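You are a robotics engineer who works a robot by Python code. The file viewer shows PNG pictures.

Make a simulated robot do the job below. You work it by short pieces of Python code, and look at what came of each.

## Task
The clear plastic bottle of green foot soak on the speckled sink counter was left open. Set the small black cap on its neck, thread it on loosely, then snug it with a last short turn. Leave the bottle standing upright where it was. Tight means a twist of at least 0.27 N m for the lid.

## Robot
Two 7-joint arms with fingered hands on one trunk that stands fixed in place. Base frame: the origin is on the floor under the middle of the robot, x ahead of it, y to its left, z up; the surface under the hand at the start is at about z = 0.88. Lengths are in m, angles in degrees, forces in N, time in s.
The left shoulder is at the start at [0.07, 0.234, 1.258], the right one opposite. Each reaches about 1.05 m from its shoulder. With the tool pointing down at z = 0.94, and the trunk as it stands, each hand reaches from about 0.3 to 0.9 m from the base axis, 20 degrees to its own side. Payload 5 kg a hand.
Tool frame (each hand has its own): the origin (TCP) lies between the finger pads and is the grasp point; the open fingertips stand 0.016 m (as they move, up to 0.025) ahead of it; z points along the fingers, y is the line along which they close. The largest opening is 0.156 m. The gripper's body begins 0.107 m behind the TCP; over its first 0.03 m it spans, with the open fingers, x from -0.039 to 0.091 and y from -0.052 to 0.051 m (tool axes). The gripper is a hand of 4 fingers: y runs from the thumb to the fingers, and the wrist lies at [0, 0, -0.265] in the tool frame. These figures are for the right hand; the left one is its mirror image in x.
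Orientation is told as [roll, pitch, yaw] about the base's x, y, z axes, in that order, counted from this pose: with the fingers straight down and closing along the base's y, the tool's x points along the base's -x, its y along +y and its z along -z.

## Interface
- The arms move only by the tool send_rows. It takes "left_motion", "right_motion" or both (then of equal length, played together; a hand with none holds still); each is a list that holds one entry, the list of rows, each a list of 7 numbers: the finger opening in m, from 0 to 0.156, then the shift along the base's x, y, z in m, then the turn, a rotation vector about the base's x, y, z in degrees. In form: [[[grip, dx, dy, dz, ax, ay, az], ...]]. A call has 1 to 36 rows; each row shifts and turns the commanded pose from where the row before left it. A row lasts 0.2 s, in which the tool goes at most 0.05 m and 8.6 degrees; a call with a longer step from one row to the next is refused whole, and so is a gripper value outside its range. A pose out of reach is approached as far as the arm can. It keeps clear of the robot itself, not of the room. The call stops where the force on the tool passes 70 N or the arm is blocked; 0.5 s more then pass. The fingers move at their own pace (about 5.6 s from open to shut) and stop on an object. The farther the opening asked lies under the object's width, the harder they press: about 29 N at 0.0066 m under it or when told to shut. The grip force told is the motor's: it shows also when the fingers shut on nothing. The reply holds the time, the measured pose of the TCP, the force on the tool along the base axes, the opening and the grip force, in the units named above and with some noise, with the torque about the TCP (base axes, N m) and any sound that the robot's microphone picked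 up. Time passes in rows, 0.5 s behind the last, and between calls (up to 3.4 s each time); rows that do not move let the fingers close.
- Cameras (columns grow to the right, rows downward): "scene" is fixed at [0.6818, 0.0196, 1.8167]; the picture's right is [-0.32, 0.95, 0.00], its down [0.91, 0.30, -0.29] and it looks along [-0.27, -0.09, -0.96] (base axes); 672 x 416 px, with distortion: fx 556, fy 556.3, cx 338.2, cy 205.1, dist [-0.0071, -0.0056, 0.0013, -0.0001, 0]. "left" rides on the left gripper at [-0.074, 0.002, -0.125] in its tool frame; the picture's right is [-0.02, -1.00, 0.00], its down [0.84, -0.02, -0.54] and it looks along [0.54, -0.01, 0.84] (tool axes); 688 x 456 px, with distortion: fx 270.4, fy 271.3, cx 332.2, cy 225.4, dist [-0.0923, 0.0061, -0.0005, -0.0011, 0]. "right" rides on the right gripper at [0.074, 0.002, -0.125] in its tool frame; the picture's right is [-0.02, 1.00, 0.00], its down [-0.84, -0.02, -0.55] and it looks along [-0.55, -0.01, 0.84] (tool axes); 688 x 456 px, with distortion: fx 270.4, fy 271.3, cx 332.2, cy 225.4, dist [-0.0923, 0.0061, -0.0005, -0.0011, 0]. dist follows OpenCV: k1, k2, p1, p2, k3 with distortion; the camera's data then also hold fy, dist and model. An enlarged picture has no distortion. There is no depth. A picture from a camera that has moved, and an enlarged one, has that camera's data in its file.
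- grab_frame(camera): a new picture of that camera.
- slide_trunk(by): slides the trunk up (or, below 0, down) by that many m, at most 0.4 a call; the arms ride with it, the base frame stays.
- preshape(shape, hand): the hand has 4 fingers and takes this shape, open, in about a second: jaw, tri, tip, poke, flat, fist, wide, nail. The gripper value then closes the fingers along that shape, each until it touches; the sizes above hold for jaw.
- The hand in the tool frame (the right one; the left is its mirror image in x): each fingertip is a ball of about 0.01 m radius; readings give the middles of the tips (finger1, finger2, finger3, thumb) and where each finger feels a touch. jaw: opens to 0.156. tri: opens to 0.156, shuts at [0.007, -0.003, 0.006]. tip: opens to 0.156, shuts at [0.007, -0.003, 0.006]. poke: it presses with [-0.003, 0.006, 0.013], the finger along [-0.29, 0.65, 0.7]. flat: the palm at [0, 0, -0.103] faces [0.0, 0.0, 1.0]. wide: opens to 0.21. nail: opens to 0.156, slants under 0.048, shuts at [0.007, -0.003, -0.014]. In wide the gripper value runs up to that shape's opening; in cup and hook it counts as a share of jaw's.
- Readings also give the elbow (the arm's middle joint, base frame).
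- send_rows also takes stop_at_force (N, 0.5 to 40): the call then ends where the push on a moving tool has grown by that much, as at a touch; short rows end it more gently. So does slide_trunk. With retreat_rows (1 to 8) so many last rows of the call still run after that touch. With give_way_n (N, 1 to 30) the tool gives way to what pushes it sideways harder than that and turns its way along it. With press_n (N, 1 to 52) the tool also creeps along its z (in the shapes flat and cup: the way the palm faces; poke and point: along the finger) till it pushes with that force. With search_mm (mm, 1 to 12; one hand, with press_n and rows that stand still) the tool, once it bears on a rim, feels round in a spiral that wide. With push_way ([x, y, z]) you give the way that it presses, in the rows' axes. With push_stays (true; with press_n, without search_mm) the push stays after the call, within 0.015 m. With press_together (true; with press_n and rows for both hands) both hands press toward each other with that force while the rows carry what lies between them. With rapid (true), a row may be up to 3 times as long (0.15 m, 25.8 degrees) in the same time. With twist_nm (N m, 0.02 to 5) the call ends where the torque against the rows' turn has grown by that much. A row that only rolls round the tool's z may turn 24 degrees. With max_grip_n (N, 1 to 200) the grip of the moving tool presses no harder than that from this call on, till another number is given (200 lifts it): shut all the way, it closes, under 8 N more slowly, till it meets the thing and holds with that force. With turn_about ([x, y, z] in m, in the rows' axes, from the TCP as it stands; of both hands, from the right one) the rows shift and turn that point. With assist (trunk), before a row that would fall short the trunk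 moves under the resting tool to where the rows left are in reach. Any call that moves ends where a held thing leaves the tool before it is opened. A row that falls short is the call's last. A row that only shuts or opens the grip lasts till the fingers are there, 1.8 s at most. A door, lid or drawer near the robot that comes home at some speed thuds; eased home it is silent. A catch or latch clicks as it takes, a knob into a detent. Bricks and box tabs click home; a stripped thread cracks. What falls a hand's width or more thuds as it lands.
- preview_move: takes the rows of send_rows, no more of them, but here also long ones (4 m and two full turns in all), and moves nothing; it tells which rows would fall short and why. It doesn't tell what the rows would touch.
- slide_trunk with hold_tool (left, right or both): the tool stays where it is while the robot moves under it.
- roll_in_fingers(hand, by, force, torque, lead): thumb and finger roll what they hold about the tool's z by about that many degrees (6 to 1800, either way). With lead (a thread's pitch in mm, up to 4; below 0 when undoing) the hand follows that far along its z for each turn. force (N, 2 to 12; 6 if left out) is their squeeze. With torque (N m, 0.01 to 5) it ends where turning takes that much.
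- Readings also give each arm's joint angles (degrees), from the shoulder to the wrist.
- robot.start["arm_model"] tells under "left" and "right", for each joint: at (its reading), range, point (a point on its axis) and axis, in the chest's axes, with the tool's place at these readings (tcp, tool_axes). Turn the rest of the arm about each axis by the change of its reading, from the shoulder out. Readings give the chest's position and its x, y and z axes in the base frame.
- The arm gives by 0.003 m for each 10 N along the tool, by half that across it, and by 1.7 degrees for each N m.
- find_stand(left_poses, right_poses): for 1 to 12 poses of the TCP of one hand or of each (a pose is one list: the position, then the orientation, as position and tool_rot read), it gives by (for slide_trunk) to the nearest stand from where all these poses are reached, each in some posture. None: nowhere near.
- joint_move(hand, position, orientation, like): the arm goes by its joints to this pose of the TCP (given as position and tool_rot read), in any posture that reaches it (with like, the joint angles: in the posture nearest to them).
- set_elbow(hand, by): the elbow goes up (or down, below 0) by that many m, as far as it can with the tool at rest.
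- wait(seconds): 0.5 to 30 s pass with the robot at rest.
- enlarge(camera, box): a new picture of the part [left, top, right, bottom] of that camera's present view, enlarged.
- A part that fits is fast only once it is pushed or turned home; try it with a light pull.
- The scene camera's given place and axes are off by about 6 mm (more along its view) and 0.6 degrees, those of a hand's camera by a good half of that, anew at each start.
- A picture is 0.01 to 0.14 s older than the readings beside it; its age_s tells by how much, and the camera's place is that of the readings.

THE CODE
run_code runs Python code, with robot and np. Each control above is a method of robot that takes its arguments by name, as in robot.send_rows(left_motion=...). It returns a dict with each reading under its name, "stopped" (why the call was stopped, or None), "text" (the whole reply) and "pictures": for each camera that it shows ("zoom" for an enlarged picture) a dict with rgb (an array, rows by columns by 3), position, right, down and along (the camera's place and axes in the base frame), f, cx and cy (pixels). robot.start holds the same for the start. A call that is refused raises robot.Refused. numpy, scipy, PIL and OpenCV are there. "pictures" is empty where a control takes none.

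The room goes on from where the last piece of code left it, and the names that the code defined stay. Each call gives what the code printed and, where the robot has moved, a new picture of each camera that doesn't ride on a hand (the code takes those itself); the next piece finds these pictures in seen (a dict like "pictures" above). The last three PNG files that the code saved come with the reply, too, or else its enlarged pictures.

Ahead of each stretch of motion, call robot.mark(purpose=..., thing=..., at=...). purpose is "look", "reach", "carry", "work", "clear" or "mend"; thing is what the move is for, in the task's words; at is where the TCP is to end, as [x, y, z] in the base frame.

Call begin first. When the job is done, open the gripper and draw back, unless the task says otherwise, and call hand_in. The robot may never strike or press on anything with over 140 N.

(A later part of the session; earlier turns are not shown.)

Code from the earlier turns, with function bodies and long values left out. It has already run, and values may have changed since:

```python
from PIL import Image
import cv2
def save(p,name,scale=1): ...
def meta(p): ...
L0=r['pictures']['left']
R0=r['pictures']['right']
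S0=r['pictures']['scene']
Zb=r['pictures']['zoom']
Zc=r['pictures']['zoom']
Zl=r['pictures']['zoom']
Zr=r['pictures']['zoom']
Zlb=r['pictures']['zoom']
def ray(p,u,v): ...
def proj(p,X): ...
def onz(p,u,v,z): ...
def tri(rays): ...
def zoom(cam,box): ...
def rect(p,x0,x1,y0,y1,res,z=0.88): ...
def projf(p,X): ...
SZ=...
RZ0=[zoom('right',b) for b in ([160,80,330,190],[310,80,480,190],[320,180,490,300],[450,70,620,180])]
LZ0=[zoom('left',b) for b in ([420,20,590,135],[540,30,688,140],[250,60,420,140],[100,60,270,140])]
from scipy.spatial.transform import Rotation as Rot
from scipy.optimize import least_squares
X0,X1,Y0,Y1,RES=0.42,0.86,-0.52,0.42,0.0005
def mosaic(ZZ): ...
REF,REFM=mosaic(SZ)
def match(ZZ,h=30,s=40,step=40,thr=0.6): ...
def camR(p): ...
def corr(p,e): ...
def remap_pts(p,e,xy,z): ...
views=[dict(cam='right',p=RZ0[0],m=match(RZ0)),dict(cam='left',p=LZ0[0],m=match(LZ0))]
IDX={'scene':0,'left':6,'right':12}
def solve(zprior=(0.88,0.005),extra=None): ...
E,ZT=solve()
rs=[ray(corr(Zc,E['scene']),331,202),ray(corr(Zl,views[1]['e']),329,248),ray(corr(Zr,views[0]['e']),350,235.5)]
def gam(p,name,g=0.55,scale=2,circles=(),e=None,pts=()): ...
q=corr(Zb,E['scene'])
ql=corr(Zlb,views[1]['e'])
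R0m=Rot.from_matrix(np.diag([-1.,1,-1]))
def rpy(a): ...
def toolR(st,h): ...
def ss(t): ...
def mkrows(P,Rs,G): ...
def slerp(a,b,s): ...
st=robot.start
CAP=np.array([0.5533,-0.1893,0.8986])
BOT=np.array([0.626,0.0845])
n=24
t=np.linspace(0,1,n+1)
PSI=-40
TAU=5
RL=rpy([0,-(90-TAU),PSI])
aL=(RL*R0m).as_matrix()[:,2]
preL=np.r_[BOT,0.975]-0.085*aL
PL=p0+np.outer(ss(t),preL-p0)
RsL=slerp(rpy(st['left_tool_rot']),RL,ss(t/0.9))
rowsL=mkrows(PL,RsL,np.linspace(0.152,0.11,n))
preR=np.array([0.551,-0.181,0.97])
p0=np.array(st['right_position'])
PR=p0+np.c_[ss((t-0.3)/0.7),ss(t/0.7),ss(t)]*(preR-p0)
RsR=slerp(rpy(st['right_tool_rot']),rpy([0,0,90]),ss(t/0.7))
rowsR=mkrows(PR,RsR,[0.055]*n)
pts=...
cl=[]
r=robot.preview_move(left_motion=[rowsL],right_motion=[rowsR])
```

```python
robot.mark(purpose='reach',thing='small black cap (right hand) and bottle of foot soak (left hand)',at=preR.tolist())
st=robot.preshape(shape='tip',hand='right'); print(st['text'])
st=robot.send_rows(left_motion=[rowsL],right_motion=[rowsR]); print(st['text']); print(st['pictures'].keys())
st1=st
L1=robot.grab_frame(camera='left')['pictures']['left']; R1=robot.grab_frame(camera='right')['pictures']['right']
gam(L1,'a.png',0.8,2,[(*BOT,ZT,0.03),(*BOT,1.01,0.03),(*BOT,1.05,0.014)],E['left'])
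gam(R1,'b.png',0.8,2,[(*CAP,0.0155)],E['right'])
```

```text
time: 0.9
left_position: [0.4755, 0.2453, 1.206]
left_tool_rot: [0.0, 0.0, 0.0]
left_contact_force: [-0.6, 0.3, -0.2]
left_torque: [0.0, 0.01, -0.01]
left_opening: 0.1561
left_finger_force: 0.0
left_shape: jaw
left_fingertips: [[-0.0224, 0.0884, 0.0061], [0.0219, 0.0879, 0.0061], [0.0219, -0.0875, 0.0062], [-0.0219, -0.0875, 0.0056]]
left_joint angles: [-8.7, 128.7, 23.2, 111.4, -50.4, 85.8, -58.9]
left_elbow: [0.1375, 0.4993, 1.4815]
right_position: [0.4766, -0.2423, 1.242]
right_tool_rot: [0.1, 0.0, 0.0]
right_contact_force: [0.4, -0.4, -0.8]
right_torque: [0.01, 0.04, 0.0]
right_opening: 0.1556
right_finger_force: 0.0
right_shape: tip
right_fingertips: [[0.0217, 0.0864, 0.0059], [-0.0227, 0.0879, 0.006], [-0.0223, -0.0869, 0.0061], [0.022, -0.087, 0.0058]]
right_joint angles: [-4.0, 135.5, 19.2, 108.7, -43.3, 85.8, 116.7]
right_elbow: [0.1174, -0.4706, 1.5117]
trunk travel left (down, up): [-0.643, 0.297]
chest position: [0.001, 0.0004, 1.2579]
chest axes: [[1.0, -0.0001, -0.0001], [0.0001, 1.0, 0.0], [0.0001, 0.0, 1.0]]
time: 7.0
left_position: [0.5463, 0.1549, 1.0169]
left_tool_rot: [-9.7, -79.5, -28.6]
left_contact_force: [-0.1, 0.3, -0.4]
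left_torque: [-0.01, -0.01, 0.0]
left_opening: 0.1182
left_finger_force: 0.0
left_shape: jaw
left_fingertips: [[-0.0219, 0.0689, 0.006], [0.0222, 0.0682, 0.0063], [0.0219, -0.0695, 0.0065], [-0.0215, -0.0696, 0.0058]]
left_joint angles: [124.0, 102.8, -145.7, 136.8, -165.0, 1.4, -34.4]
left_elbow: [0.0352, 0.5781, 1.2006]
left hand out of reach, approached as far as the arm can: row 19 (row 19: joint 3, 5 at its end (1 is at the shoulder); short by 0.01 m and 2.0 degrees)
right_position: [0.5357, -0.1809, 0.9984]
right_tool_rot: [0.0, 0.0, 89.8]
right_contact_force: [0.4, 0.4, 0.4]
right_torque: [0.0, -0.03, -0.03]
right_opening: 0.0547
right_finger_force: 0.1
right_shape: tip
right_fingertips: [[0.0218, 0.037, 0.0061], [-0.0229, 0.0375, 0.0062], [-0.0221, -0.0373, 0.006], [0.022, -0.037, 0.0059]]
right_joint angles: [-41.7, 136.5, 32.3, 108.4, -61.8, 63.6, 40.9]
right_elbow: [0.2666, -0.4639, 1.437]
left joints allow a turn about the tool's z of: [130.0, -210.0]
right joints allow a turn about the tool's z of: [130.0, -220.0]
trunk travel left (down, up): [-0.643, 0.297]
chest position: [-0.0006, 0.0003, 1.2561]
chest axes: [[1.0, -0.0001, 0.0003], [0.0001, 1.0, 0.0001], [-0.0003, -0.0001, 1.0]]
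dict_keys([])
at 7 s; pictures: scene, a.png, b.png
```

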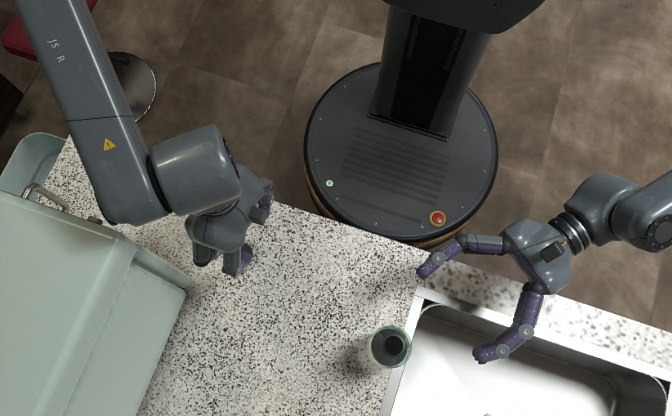

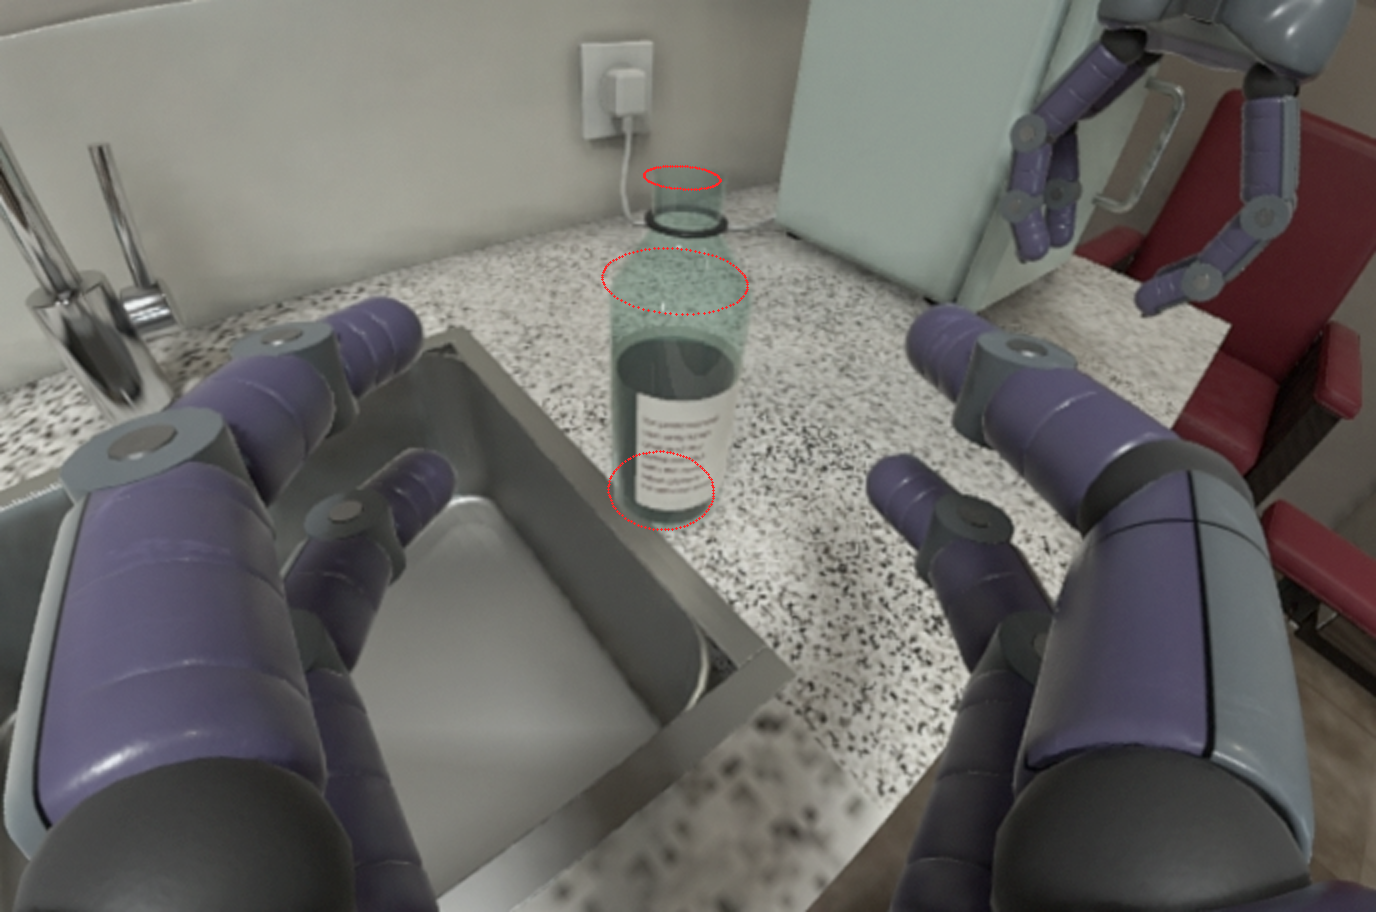

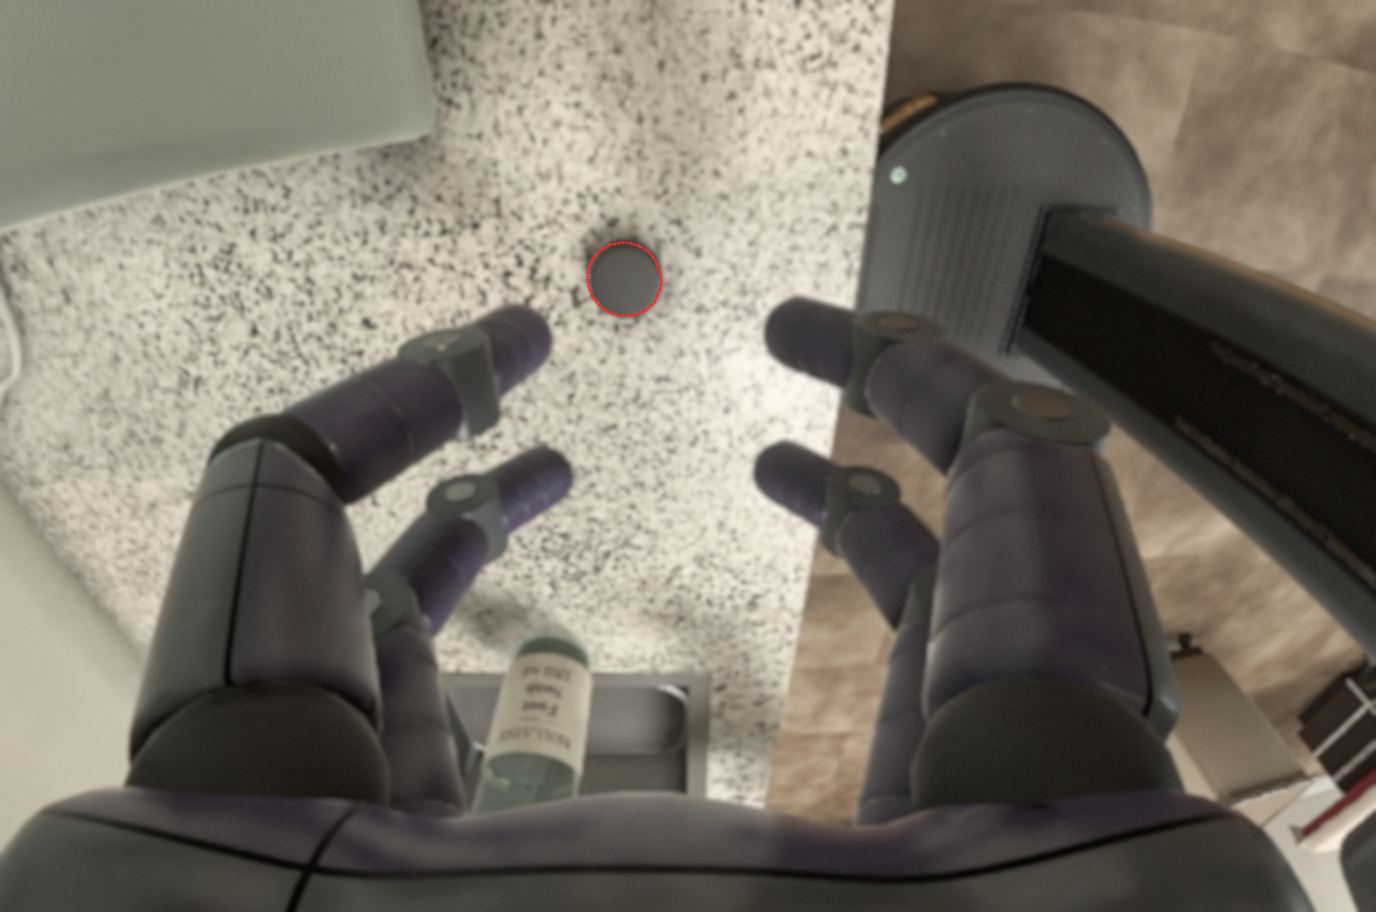

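```python
RZ1=[zoom('right',b) for b in ([215,0,445,150],[200,120,430,270],[20,90,230,230],[250,220,420,335])]
LZ1=[zoom('left',b) for b in ([340,220,520,340],[350,300,520,410],[370,140,500,225],[220,100,340,180])]
views+= [dict(cam='right',p=RZ1[0],m=match(RZ1)),dict(cam='left',p=LZ1[0],m=match(LZ1))]
print([len(v['m']) for v in views])
E,ZT=solve()
Zn=zoom('left',[300,65,385,140]); Zr1=zoom('right',[275,105,350,175]); Zb1=zoom('left',[250,70,430,280])
gam(Zn,'a.png',1,2,[(*BOT,1.05,0.014)],views[3]['e']); gam(Zr1,'b.png',0.7,2); gam(Zb1,'c.png',1,2,[(*BOT,ZT,0.03),(*BOT,1.0,0.03)],views[3]['e'])
```

```text
[286, 192, 128, 102]
scene [ 0.4764 -2.5894 -5.3009] [-0.3386  0.3072 -0.6154] sd [0.7159 0.827  1.6445] [0.046  0.0397 0.0496]
left [-4.7306 -0.2392  6.0284] [0.1278 0.1355 0.5654] sd [0.845  0.4568 0.7048] [0.0407 0.0381 0.0552]
right [ 1.0004  2.7314 -5.2977] [-0.2988  0.0351 -0.0262] sd [0.4486 0.4982 0.6367] [0.0387 0.0488 0.0539]
z 0.8803448848782411 0.0006052184960239154 rms mm 0.056370798563867244
0 right [-0.1784 -0.1925 -0.16  ] [-0.028  -0.0495  0.0114]
1 left [ 0.3766 -0.0448 -0.0518] [-0.0515  0.0557  0.02  ]
2 right [0.204  0.2625 0.0244] [ 0.0161  0.0509 -0.0125]
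3 left [-0.4977  0.0387  0.2061] [ 0.0566 -0.0503  0.0026]
at 7 s; pictures: a.png, b.png, c.png
```

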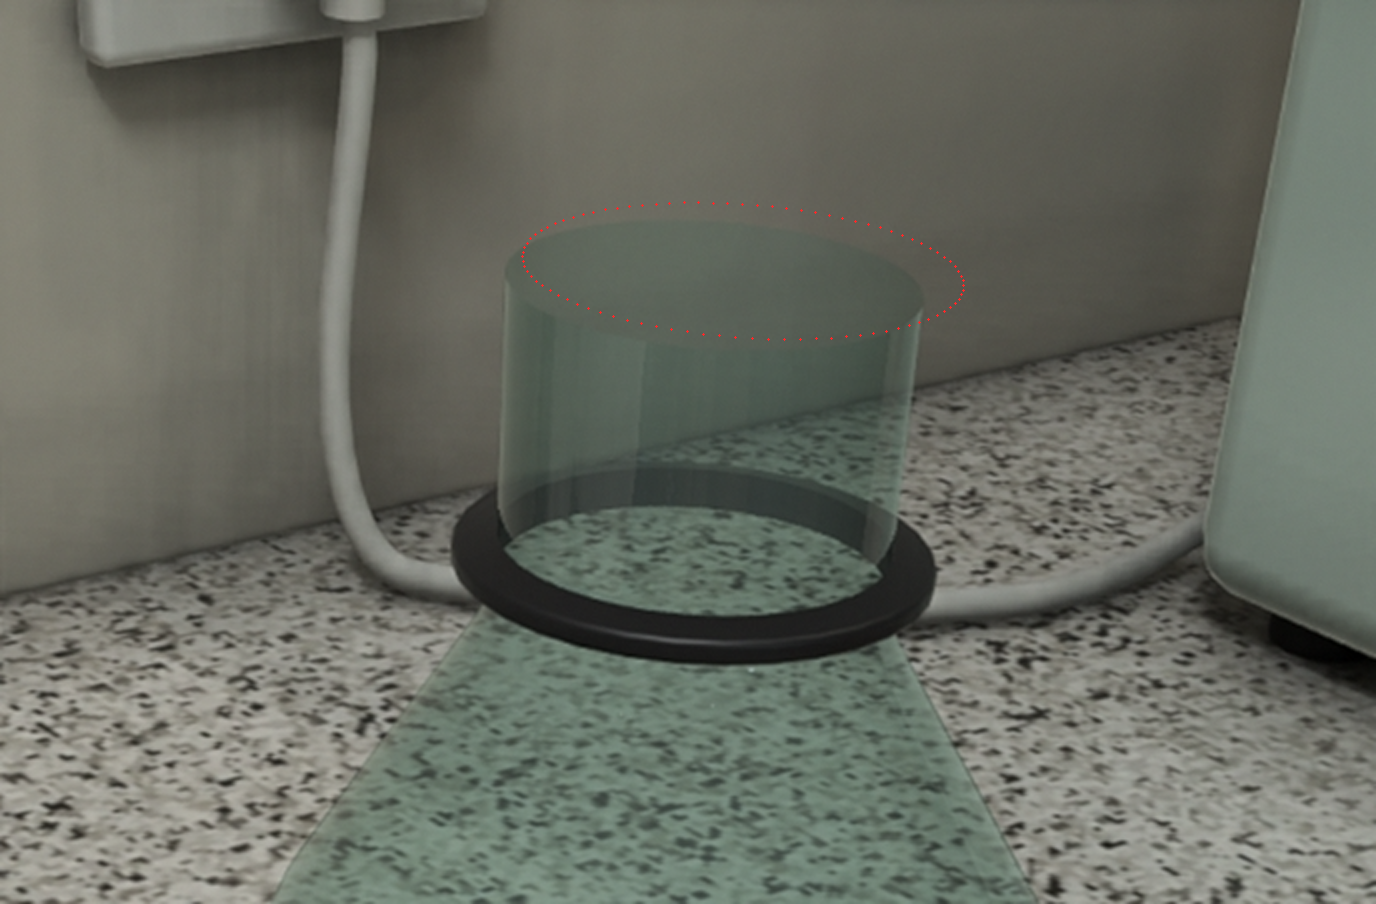

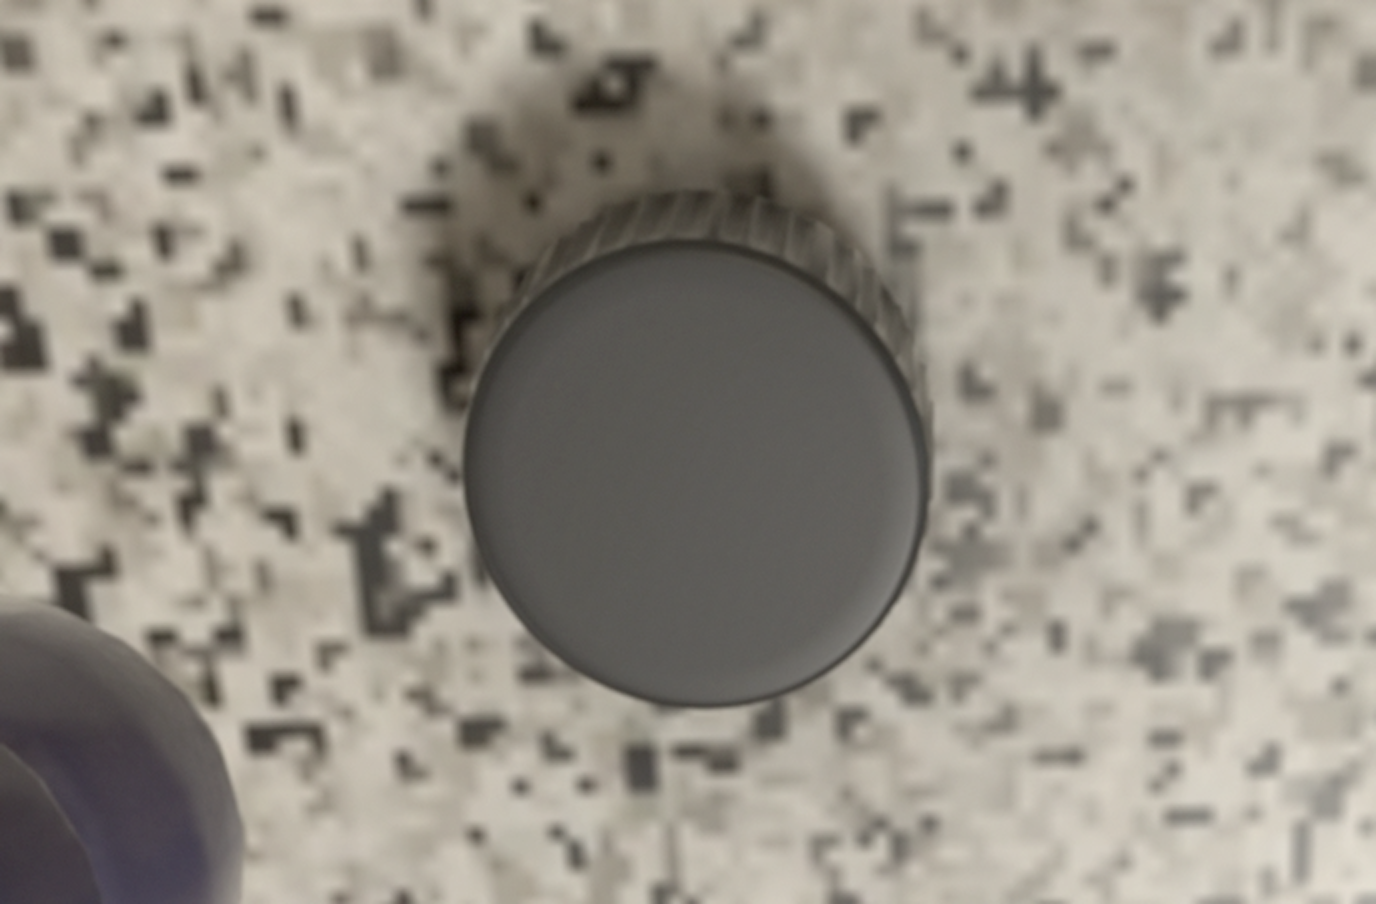

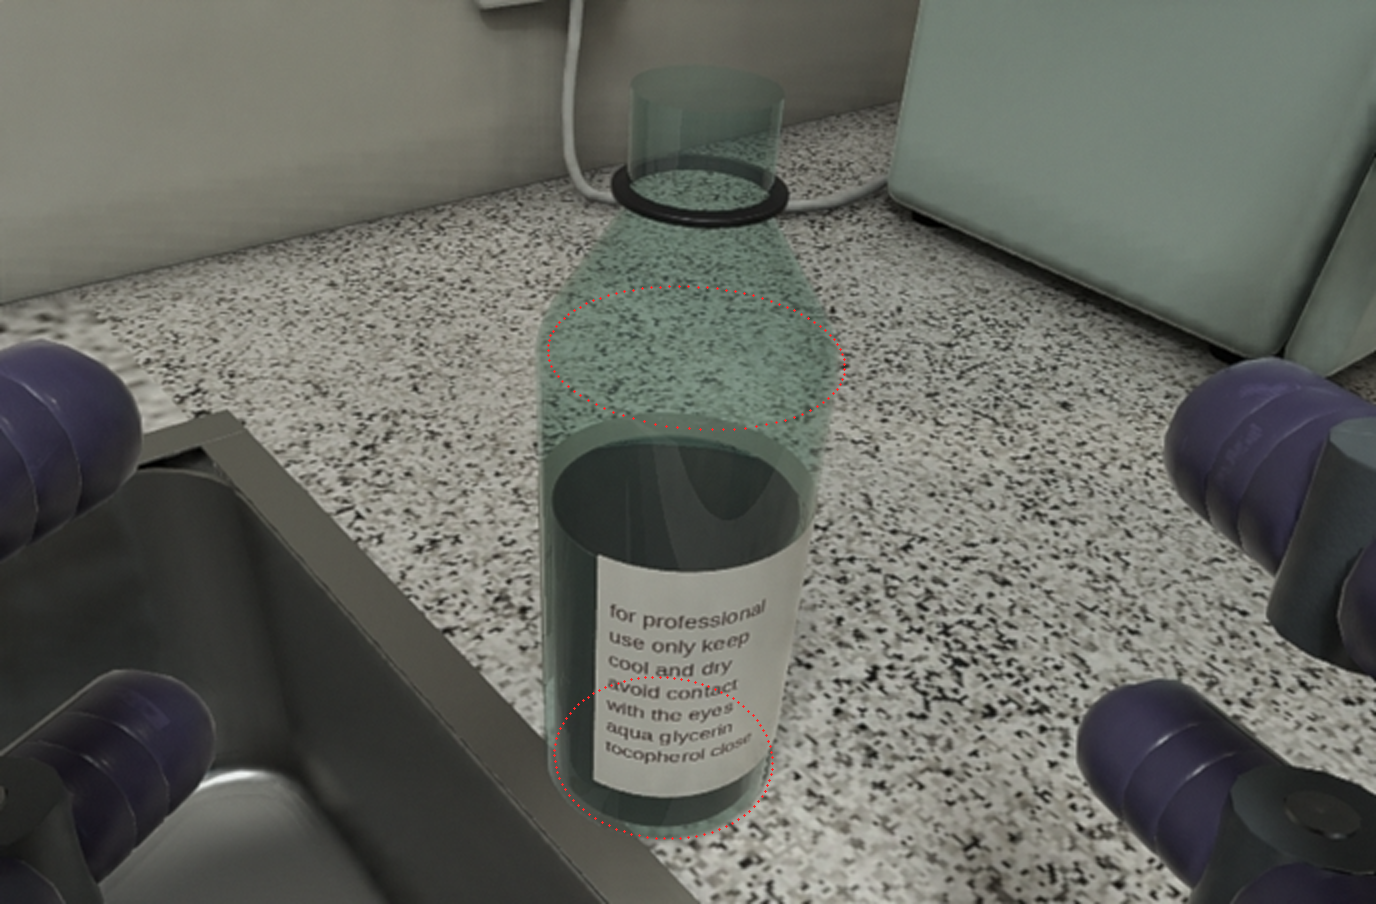

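```python
NECK,rr=tri([ray(corr(Zb,E['scene']),368.5,192.5),ray(corr(Zn,views[3]['e']),356.7,141)]); print(NECK,rr)
print('ring',tri([ray(corr(Zb,E['scene']),365.3,194),ray(corr(Zn,views[3]['e']),347,280)]))
CAP,rr=tri([ray(corr(Zc,E['scene']),331,202),ray(corr(Zl,views[1]['e']),329,248),ray(corr(Zr,views[0]['e']),350,235.5),ray(corr(Zr1,views[2]['e']),347.7,236.2)]); print(CAP,rr)
print(onz(corr(Zr1,views[2]['e']),347.7,236.2,CAP[2]),np.linalg.norm(onz(corr(Zr1,views[2]['e']),231,236.2,CAP[2])-onz(corr(Zr1,views[2]['e']),464.5,236.2,CAP[2])))
def tipsW(st,h): return np.array(st[h+'_position'])+np.array(st[h+'_fingertips'])@toolR(st,h).T
def ballpts(C,cam,r=0.01):
    out=[]
    for c in C:
        d=c-np.array(cam['position']); d/=np.linalg.norm(d); a=np.cross(d,[0.3,0.2,1]); a/=np.linalg.norm(a); b=np.cross(d,a)
        out+= [c+r*(np.cos(t)*a+np.sin(t)*b) for t in np.linspace(0,2*np.pi,24)]
    return out
Zt=zoom('right',[220,130,440,275]); gam(Zt,'a.png',0.8,2,[(*CAP,0.0154),(*CAP[:2],ZT,0.0154)],E['right'],ballpts(tipsW(st1,'right'),Zt))
BOT=NECK[:2]
gam(Zb1,'b.png',1,2,[(*BOT,ZT,0.03),(*BOT,1.003,0.03),(*NECK,0.0133)],views[3]['e'],ballpts(tipsW(st1,'left'),Zb1))
def plan(st,h,P1,R1_,n,g):
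    t=np.linspace(0,1,n+1); p0=np.array(st[h+'_position'])
    return mkrows(p0+np.outer(ss(t),P1-p0),slerp(rpy(st[h+'_tool_rot']),R1_,ss(t/0.7)),[g]*n)
print(toolR(st1,'left'))
for psi in (-30,-35,-40,-45,-50):
  for tau in (0,5,10,15):
    RL=rpy([0,-(90-tau),psi]); aL=(RL*R0m).as_matrix()[:,2]
    G=np.r_[BOT,0.970]-0.005*aL
    print(psi,tau,robot.preview_move(left_motion=[plan(st1,'left',G,RL,12,0.09)])['text'].split('left fingertips')[0][:330])
```

```text
[0.6252 0.0875 1.0497] [0.0001, 0.0001]
ring (array([0.6245, 0.0881, 1.033 ]), [0.0001, 0.0001])
[ 0.5516 -0.1888  0.896 ] [0.0006, 0.0005, 0.0004, 0.0005]
[ 0.5515 -0.1893  0.896 ] 0.03175771075267325
[[-0.16    0.6173  0.7703]
 [ 0.0872  0.7861 -0.6119]
 [-0.9833 -0.0307 -0.1796]]
-30 0 left hand would fall short: row 2, 3, 4, 5, 6, 7, 8, 9, 10, 11 (row 2: joint 3, 5 at its end (1 is at the shoulder); short by 0.006 m and 1.0 degrees; another posture of the arm reaches the last pose; with assist the robot looks for a place from which the rows are in reach)

-30 5 left hand would fall short: row 2, 3, 4, 5, 6, 7, 8, 9, 10, 11 (row 2: joint 3, 5 at its end (1 is at the shoulder); short by 0.008 m and 1.0 degrees; another posture of the arm reaches the last pose; with assist the robot looks for a place from which the rows are in reach)

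-30 10 left hand would fall short: row 2, 3, 4, 5, 6, 7, 8, 9, 10, 11 (row 2: joint 3, 5 at its end (1 is at the shoulder); short by 0.008 m and 1.0 degrees; another posture of the arm reaches the last pose; with assist the robot looks for a place from which the rows are in reach)

-30 15 left hand would fall short: row 2, 3, 4, 5, 6, 7, 8, 9, 10, 11 (row 2: joint 3, 5 at its end (1 is at the shoulder); short by 0.007 m and 1.0 degrees; another posture of the arm reaches the last pose; with assist the robot looks for a place from which the rows are in reach)

-35 0 left hand would fall short: row 2, 3, 4, 5, 6, 7, 8, 9, 10, 11 (row 2: joint 3, 5 at its end (1 is at the shoulder); short by 0.008 m and 1.0 degrees; another posture of the arm reaches the last pose; with assist the robot looks for a place from which the rows are in reach)

-35 5 left hand would fall short: row 2, 3, 4, 5, 6, 7, 8, 9, 10, 11 (row 2: joint 3, 5 at its end (1 is at the shoulder); short by 0.008 m and 1.0 degrees; another posture of the arm reaches the last pose; with assist the robot looks for a place from which the rows are in reach)

-35 10 left hand would fall short: row 2, 3, 4, 5, 6, 7, 8, 9, 10, 11 (row 2: joint 3, 5 at its end (1 is at the shoulder); short by 0.007 m and 1.0 degrees; another posture of the arm reaches the last pose; with assist the robot looks for a place from which the rows are in reach)

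-35 15 left hand would fall short: row 2, 3, 4, 5, 6, 7, 8, 9, 10, 11 (row 2: joint 3, 5 at its end (1 is at the shoulder); short by 0.007 m and 0.0 degrees; another posture of the arm reaches the last pose; with assist the robot looks for a place from which the rows are in reach)

-40 0 left hand would fall short: row 2, 3, 4, 5, 6, 7, 8, 9, 10, 11 (row 2: joint 3, 5 at its end (1 is at the shoulder); short by 0.008 m and 1.0 degrees; another posture of the arm reaches the last pose; with assist the robot looks for a place from which the rows are in reach)

-40 5 left hand would fall short: row 2, 3, 4, 5, 6, 7, 8, 9, 10, 11 (row 2: joint 3, 5 at its end (1 is at the shoulder); short by 0.008 m and 1.0 degrees; another posture of the arm reaches the last pose; with assist the robot looks for a place from which the rows are in reach)

-40 10 left hand would fall short: row 2, 3, 4, 5, 6, 7, 8, 9, 10, 11 (row 2: joint 3, 5 at its end (1 is at the shoulder); short by 0.007 m and 0.0 degrees; another posture of the arm reaches the last pose; with assist the robot looks for a place from which the rows are in reach)

-40 15 left hand would fall short: row 2, 3, 4, 5, 6, 7, 8, 9, 10, 11 (row 2: joint 3, 5 at its end (1 is at the shoulder); short by 0.006 m and 0.0 degrees; another posture of the arm reaches the last pose; with assist the robot looks for a place from which the rows are in reach)

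-45 0 left hand would fall short: row 2, 3, 4, 5, 6, 7, 8, 9, 10, 11 (row 2: joint 3, 5 at its end (1 is at the shoulder); short by 0.008 m and 1.0 degrees; another posture of the arm reaches the last pose; with assist the robot looks for a place from which the rows are in reach)

-45 5 left hand would fall short: row 2, 3, 4, 5, 6, 7, 8, 9, 10, 11 (row 2: joint 3, 5 at its end (1 is at the shoulder); short by 0.007 m and 1.0 degrees; another posture of the arm reaches the last pose; with assist the robot looks for a place from which the rows are in reach)

-45 10 left hand would fall short: row 2, 3, 4, 5, 6, 7, 8, 9, 10, 11 (row 2: joint 3, 5 at its end (1 is at the shoulder); short by 0.006 m and 1.0 degrees; another posture of the arm reaches the last pose; with assist the robot looks for a place from which the rows are in reach)

-45 15 left hand would fall short: row 3, 4, 5, 6, 7, 8, 9, 10, 11 (row 3: joint 3, 5 at its end (1 is at the shoulder); short by 0.011 m and 1.0 degrees; another posture of the arm reaches the last pose; with assist the robot looks for a place from which the rows are in reach)

-50 0 left hand would fall short: row 2, 3, 4, 5, 6, 7, 8, 9, 10, 11 (row 2: joint 3, 5 at its end (1 is at the shoulder); short by 0.008 m and 2.0 degrees; another posture of the arm reaches the last pose; with assist the robot looks for a place from which the rows are in reach)

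-50 5 left hand would fall short: row 2, 3, 4, 5, 6, 7, 8, 9, 10, 11 (row 2: joint 3, 5 at its end (1 is at the shoulder); short by 0.007 m and 1.0 degrees; another posture of the arm reaches the last pose; with assist the robot looks for a place from which the rows are in reach)

-50 10 left hand would fall short: row 2, 3, 4, 5, 6, 7, 8, 9, 10, 11 (row 2: joint 3, 5 at its end (1 is at the shoulder); short by 0.005 m and 1.0 degrees; another posture of the arm reaches the last pose; with assist the robot looks for a place from which the rows are in reach)

-50 15 left hand would fall short: row 3, 4 (row 3: joint 3, 5 at its end (1 is at the shoulder); short by 0.009 m and 2.0 degrees; another posture of the arm reaches the last pose; with assist the robot looks for a place from which the rows are in reach)
at 7 s; pictures: scene, a.png, b.png
```

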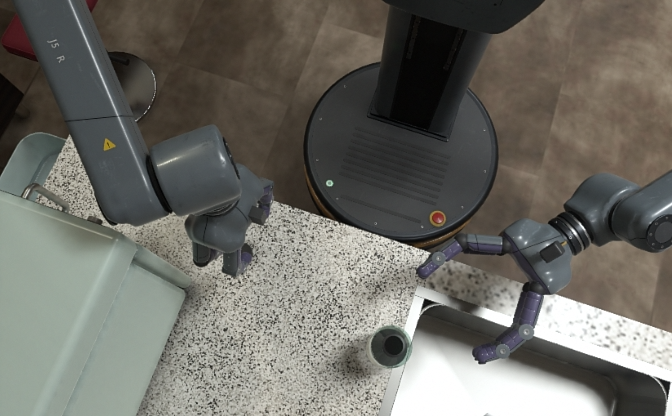

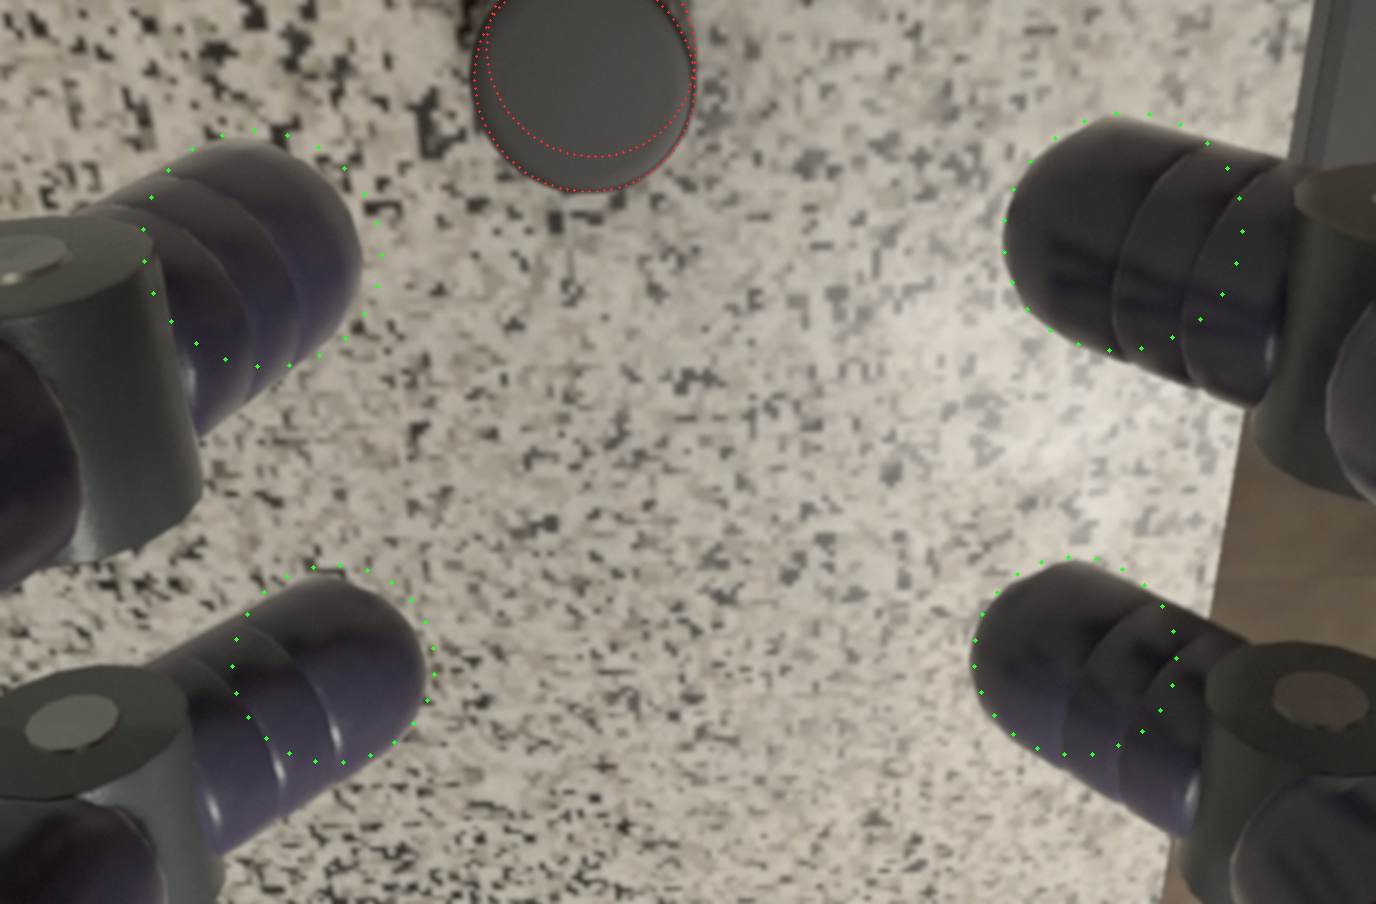

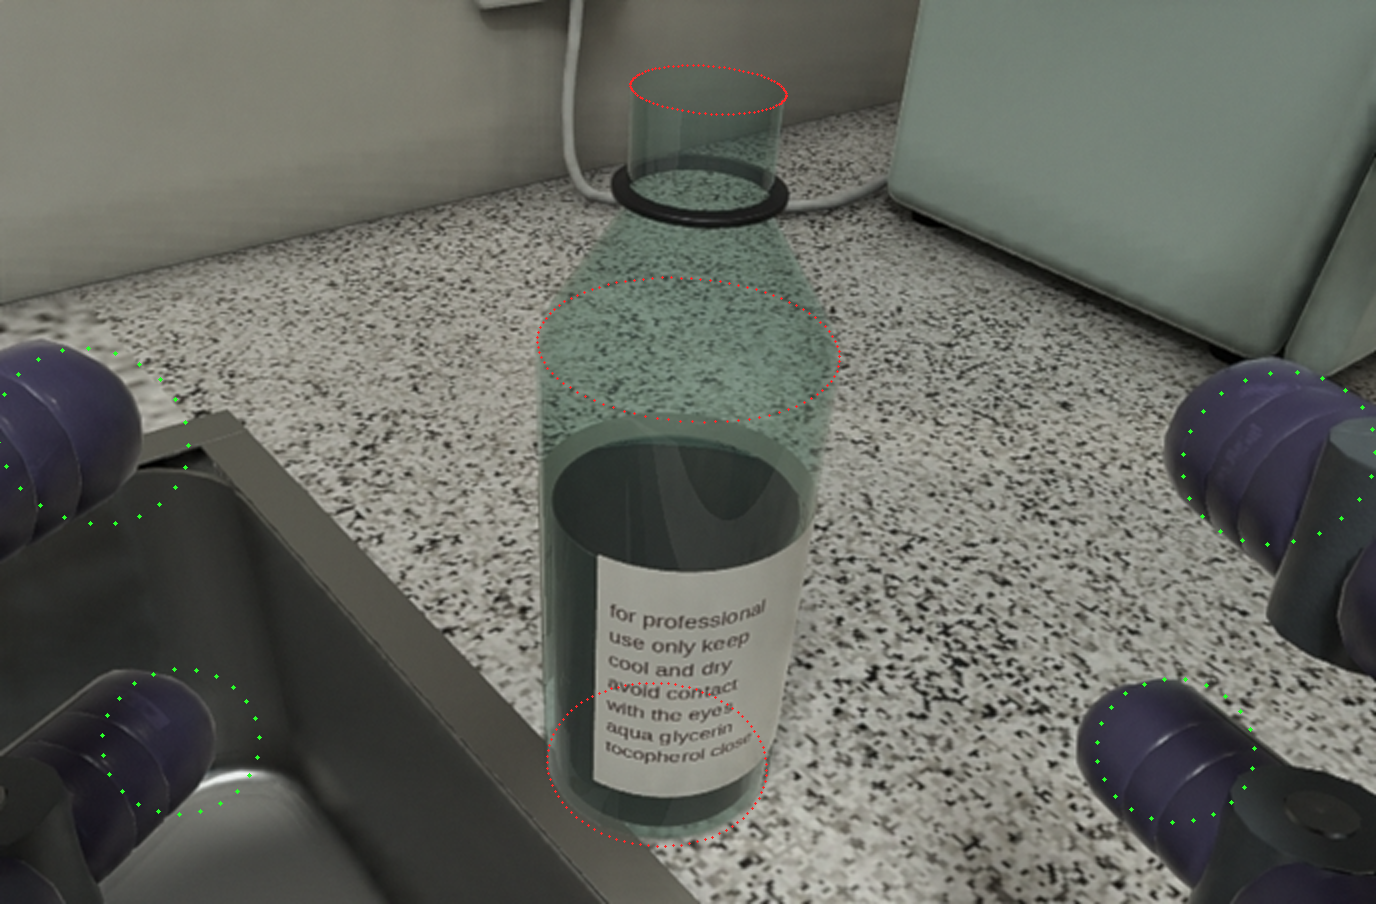

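```python
for h,p,off in (('left',L1,[-0.074,0.002,-0.125]),('left',Zb1,[-0.074,0.002,-0.125]),('right',R1,[0.074,0.002,-0.125])):
    print(h,(np.array(p['position'])-st1[h+'_position'])@toolR(st1,h), np.array(p['along'])@toolR(st1,h))
for h,p in (('left',L0),('right',R0)):
    print(h,(np.array(p['position'])-robot.start[h+'_position'])@toolR(robot.start,h), np.array(p['along'])@toolR(robot.start,h))
AM=robot.start['arm_model']
def fk(h,q,chest=np.array([0,0,1.257])):
    m=AM[h]; R=np.eye(3); T=np.zeros(3); pts=[]
    for i in range(7):
        a=np.array(m['axis'][i]); p=np.array(m['point'][i]); pts.append(R@p+T+chest)
        Ri=Rot.from_rotvec(a/np.linalg.norm(a)*np.radians(q[i]-m['at'][i])).as_matrix()
        T=T+R@(p-Ri@p); R=R@Ri
    return R@np.array(m['tcp'])+T+chest, R@np.array(m['tool_axes']).T, np.array(pts)
qL=np.array(st1['left_joint angles']); print(fk('left',qL)); print(fk('right',st1['right_joint angles'])[0])
for psi in (-50,-55,-60,-65,-70):
  for tau in (5,10,15):
    RL=rpy([0,-(90-tau),psi]); aL=(RL*R0m).as_matrix()[:,2]
    G=np.r_[BOT,0.970]-0.005*aL
    print(psi,tau,robot.preview_move(left_motion=[plan(st1,'left',G,RL,14,0.09)])['text'].split('left fingertips')[0][:170])
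```

```text
left [-0.0746  0.0003 -0.1245] [ 0.5473 -0.012   0.8369]
left [-0.0746  0.0003 -0.1245] [ 0.5473 -0.012   0.8369]
right [ 0.0739  0.0012 -0.1236] [-0.5458 -0.0143  0.8379]
left [-0.0731  0.0025 -0.127 ] [ 0.5443 -0.0145  0.8388]
right [ 0.0721  0.0032 -0.1246] [-0.5449 -0.0155  0.8384]
(array([0.5471, 0.1545, 1.0161]), array([[-0.1628,  0.614 ,  0.7724],
       [ 0.088 ,  0.7887, -0.6084],
       [-0.9827, -0.0311, -0.1824]]), array([[0.0699, 0.157 , 1.2571],
       [0.0699, 0.2336, 1.2571],
       [0.0506, 0.3364, 1.244 ],
       [0.0355, 0.5803, 1.2012],
       [0.1563, 0.5207, 1.1666],
       [0.3427, 0.3156, 1.0645],
       [0.3851, 0.2821, 1.0544]]))
[ 0.5349 -0.1813  0.9997]
-50 5 left hand would fall short: row 2, 3, 4, 5, 6, 7, 8, 9, 10, 11, 12, 13 (row 2: joint 3, 5 at its end (1 is at the shoulder); short by 0.005 m and 1.0 degrees; another pos
-50 10 left hand would fall short: row 3, 4, 5, 6, 7, 8, 9, 10 (row 3: joint 3, 5 at its end (1 is at the shoulder); short by 0.009 m and 1.0 degrees; another posture of the arm
-50 15 left hand would fall short: row 4 (row 4: joint 3, 5 at its end (1 is at the shoulder); short by 0.011 m and 2.0 degrees; another posture of the arm reaches the last pose
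-55 5 left hand would fall short: row 2, 3 (row 2: joint 3, 5 at its end (1 is at the shoulder); short by 0.004 m and 1.0 degrees; another posture of the arm reaches the last p
-55 10 left hand would fall short: row 3 (row 3: joint 3, 5 at its end (1 is at the shoulder); short by 0.008 m and 2.0 degrees; another posture of the arm reaches the last pose
-55 15 every row is in reach

-60 5 every row is in reach

-60 10 every row is in reach

-60 15 every row is in reach

-65 5 every row is in reach

-65 10 every row is in reach

-65 15 every row is in reach

-70 5 every row is in reach

-70 10 every row is in reach

-70 15 every row is in reach
at 7 s; pictures: scene
```

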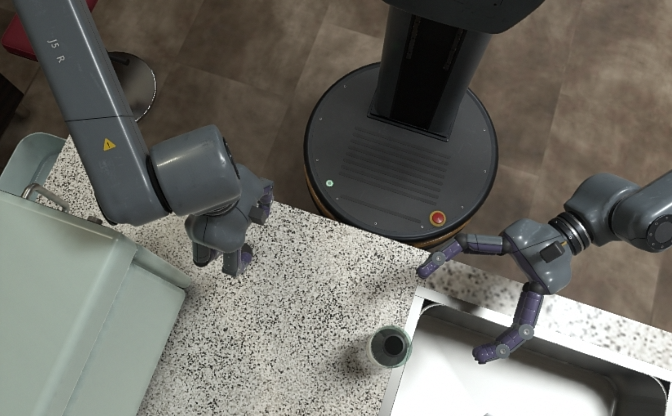

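```python
MOUNT={'left':(np.array([-0.074,0.002,-0.125]),None),'right':(np.array([0.074,0.002,-0.125]),None)}
for h,pp in (('left',((L0,robot.start),(L1,st1))),('right',((R0,robot.start),(R1,st1)))):
    MOUNT[h]=(MOUNT[h][0],Rot.from_matrix([toolR(s,h).T@camR(p) for p,s in pp]).mean().as_matrix())
def repose(p,st,h):
    q=dict(p); R=toolR(st,h); q['position']=np.array(st[h+'_position'])+R@MOUNT[h][0]; q['right'],q['down'],q['along']=(R@MOUNT[h][1]).T; return q
def conv(v,st):
    p=v['p']; q=repose(p,st,v['cam']); m=v['m'].copy()
    d=(np.c_[m[:,2:4],np.full(len(m),0.88)]-np.array(p['position']))@np.linalg.inv(camR(p)).T@camR(q).T; o=q['position']
    m[:,2:4]=(o+d*((0.88-o[2])/d[:,2])[:,None])[:,:2]
    return dict(cam=v['cam'],p=q,m=m)
viewsP=views; EP=E
views=[conv(v,s) for v,s in zip(viewsP,(robot.start,robot.start,st1,st1))]
E,ZT=solve()
print(tri([ray(corr(Zb,E['scene']),368.5,192.5),ray(corr(repose(Zn,st1,'left'),views[3]['e']),356.7,141)]))
print(tri([ray(corr(Zc,E['scene']),331,202),ray(corr(repose(Zl,robot.start,'left'),views[1]['e']),329,248),ray(corr(repose(Zr1,st1,'right'),views[2]['e']),347.7,236.2)]))
gam(repose(Zt,st1,'right'),'a.png',0.8,1,[],E['right'],ballpts(tipsW(st1,'right'),Zt))
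gam(repose(Zb1,st1,'left'),'b.png',1,1,[],E['left'],ballpts(tipsW(st1,'left'),Zb1))
```

```text
scene [-0.4318 -3.2575  0.7745] [-0.3409  0.3537 -0.485 ] sd [0.7166 0.8264 1.6438] [0.0462 0.0399 0.0496]
left [-2.1309  0.2478  8.0747] [0.1079 0.143  0.6686] sd [0.8453 0.4557 0.704 ] [0.0407 0.0381 0.0552]
right [ 2.3734  0.9789 -1.8937] [-0.3011 -0.0365  0.0905] sd [0.4485 0.4982 0.636 ] [0.0388 0.0489 0.054 ]
z 0.8791752506305377 0.0006046712110197183 rms mm 0.05627907882514975
0 right [ 0.009 -0.166  0.044] [-0.0065 -0.0804  0.0613]
1 left [-0.389   0.0235 -0.2773] [0.0355 0.0354 0.0555]
2 right [ 0.0518  0.1911 -0.0924] [-0.0056  0.0789 -0.0577]
3 left [ 0.3345 -0.0172  0.4841] [-0.0312 -0.0297 -0.0287]
(array([0.6236, 0.0858, 1.0477]), [0.0001, 0.0001])
(array([ 0.5499, -0.1891,  0.8948]), [0.0007, 0.0004, 0.0004])
at 7 s; pictures: a.png, b.png
```

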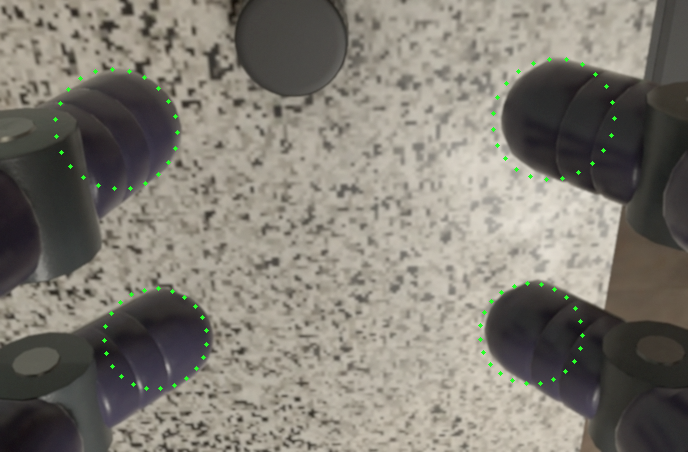

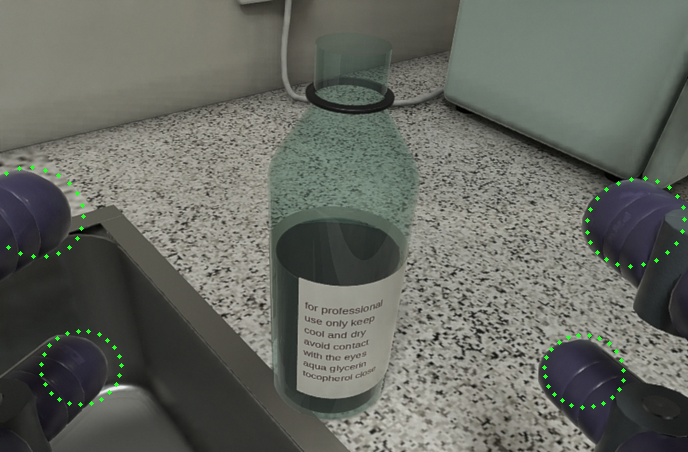

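```python
BOT=np.array([0.6240,0.0860]); CAP=np.array([0.5507,-0.1892,0.8955])
PSI=-65; TAU=8
RL=rpy([0,-(90-TAU),PSI]); aL=(RL*R0m).as_matrix()[:,2]
GL=np.r_[BOT,0.971]-0.005*aL
n=14; t=np.linspace(0,1,n+1); s=ss(t)[:,None]
p0=np.array(st1['left_position']); c=GL-0.055*aL
PL=(1-s)**2*p0+2*s*(1-s)*c+s**2*GL
RsL=slerp(rpy(st1['left_tool_rot']),RL,ss(t/0.65))
gl=[0.118]*7+[0.112,0.106,0.10,0.094,0.088,0.082,0.082]
rowsL=mkrows(PL,RsL,gl)
GR=np.array([CAP[0],CAP[1]+0.022,0.900]); p0=np.array(st1['right_position'])
PR=p0+np.c_[ss(t/0.7),ss(t/0.7),ss(t)]*(GR-p0)
rowsR=mkrows(PR,slerp(rpy(st1['right_tool_rot']),rpy([0,0,90]),ss(t)),[0.055]*9+[0.045]*5)
cl=[]
for P,R,g in zip(PL[1:],RsL[1:],gl):
    W=P+(R*R0m).apply([[sx*0.022,sy*(g/2+0.01),0.006] for sx in(-1,1) for sy in (-1,1)])
    cl.append(np.linalg.norm(W[:,:2]-BOT,axis=1).min()-0.04)
print(np.array(cl),GL, GL+(RL*R0m).apply(st1['left_fingertips']))
print(robot.preview_move(left_motion=[rowsL],right_motion=[rowsR])['text'])
```

```text
[0.072  0.0704 0.0677 0.0598 0.0516 0.0439 0.0375 0.0304 0.025  0.0207
 0.0171 0.0139 0.0111 0.011 ] [0.6219 0.0905 0.9717] [[0.6882 0.1115 0.9925]
 [0.685  0.1165 0.9488]
 [0.5604 0.058  0.9491]
 [0.5625 0.0532 0.9922]]
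every row is in reach
left fingertips at the last pose, as now bent (base frame): [[0.69, 0.112, 0.991], [0.687, 0.117, 0.947], [0.562, 0.058, 0.948], [0.565, 0.053, 0.991]]
right fingertips at the last pose, as now bent (base frame): [[0.513, -0.189, 0.895], [0.513, -0.145, 0.895], [0.587, -0.145, 0.896], [0.587, -0.189, 0.896]]
at 7 s; pictures: scene
```

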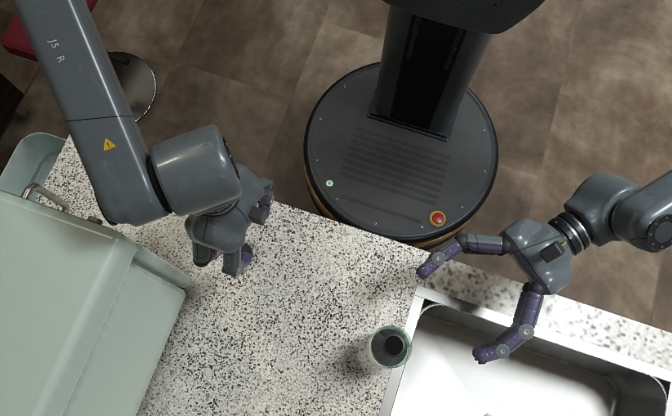

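```python
robot.mark(purpose='reach',thing='small black cap (right hand) and bottle of foot soak (left hand)',at=GR.tolist())
st=robot.send_rows(left_motion=[rowsL],right_motion=[rowsR]); print(st['text']); st2=st
L2=robot.grab_frame(camera='left')['pictures']['left']; R2=robot.grab_frame(camera='right')['pictures']['right']
gam(L2,'a.png',0.8,2,[(*NECK[:2],0.880,0.03),(*NECK[:2],0.992,0.03),(*NECK,0.0133)],EP['left'],ballpts(tipsW(st,'left'),L2))
Zr2=zoom('right',[240,115,420,235])
gam(Zr2,'b.png',0.7,2,[(0.5515,-0.1893,0.896,0.0158)],EP['right'],ballpts(tipsW(st,'right'),R2))
for h,p in (('left',L2),('right',R2)): print(h,(np.array(p['position'])-st[h+'_position'])@toolR(st,h))
```

```text
time: 10.2
left_position: [0.6234, 0.0901, 0.9709]
left_tool_rot: [-1.1, -81.9, -63.8]
left_contact_force: [0.2, -0.4, 0.4]
left_torque: [-0.01, -0.01, -0.02]
left_opening: 0.0815
left_finger_force: 0.0
left_shape: jaw
left_fingertips: [[-0.0222, 0.0501, 0.006], [0.0223, 0.0498, 0.0059], [0.0221, -0.0508, 0.0057], [-0.0226, -0.0506, 0.0059]]
left_joint angles: [99.7, 64.0, -128.4, 102.5, -147.3, -33.4, -44.0]
left_elbow: [0.2473, 0.5418, 1.2694]
right_position: [0.5487, -0.166, 0.9017]
right_tool_rot: [-0.1, 0.2, 89.9]
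right_contact_force: [-0.2, 0.3, -0.4]
right_torque: [0.02, -0.02, 0.02]
right_opening: 0.0458
right_finger_force: 0.0
right_shape: tip
right_fingertips: [[0.022, 0.0322, 0.0054], [-0.0217, 0.0322, 0.0064], [-0.0223, -0.0321, 0.0059], [0.022, -0.03, 0.0068]]
right_joint angles: [-53.8, 143.3, 31.4, 103.3, -64.5, 53.1, 43.0]
right_elbow: [0.3237, -0.4329, 1.4082]
left joints allow a turn about the tool's z of: [140.0, -220.0]
right joints allow a turn about the tool's z of: [130.0, -220.0]
the right forearm leant on something, up to 15 N
trunk travel left (down, up): [-0.643, 0.297]
chest position: [0.0001, 0.0009, 1.2581]
chest axes: [[1.0, 0.0001, 0.0008], [-0.0001, 1.0, -0.0007], [-0.0008, 0.0007, 1.0]]
left [-0.0748  0.0006 -0.1249]
right [ 0.0745  0.0011 -0.1231]
at 10 s; pictures: scene, a.png, b.png
```

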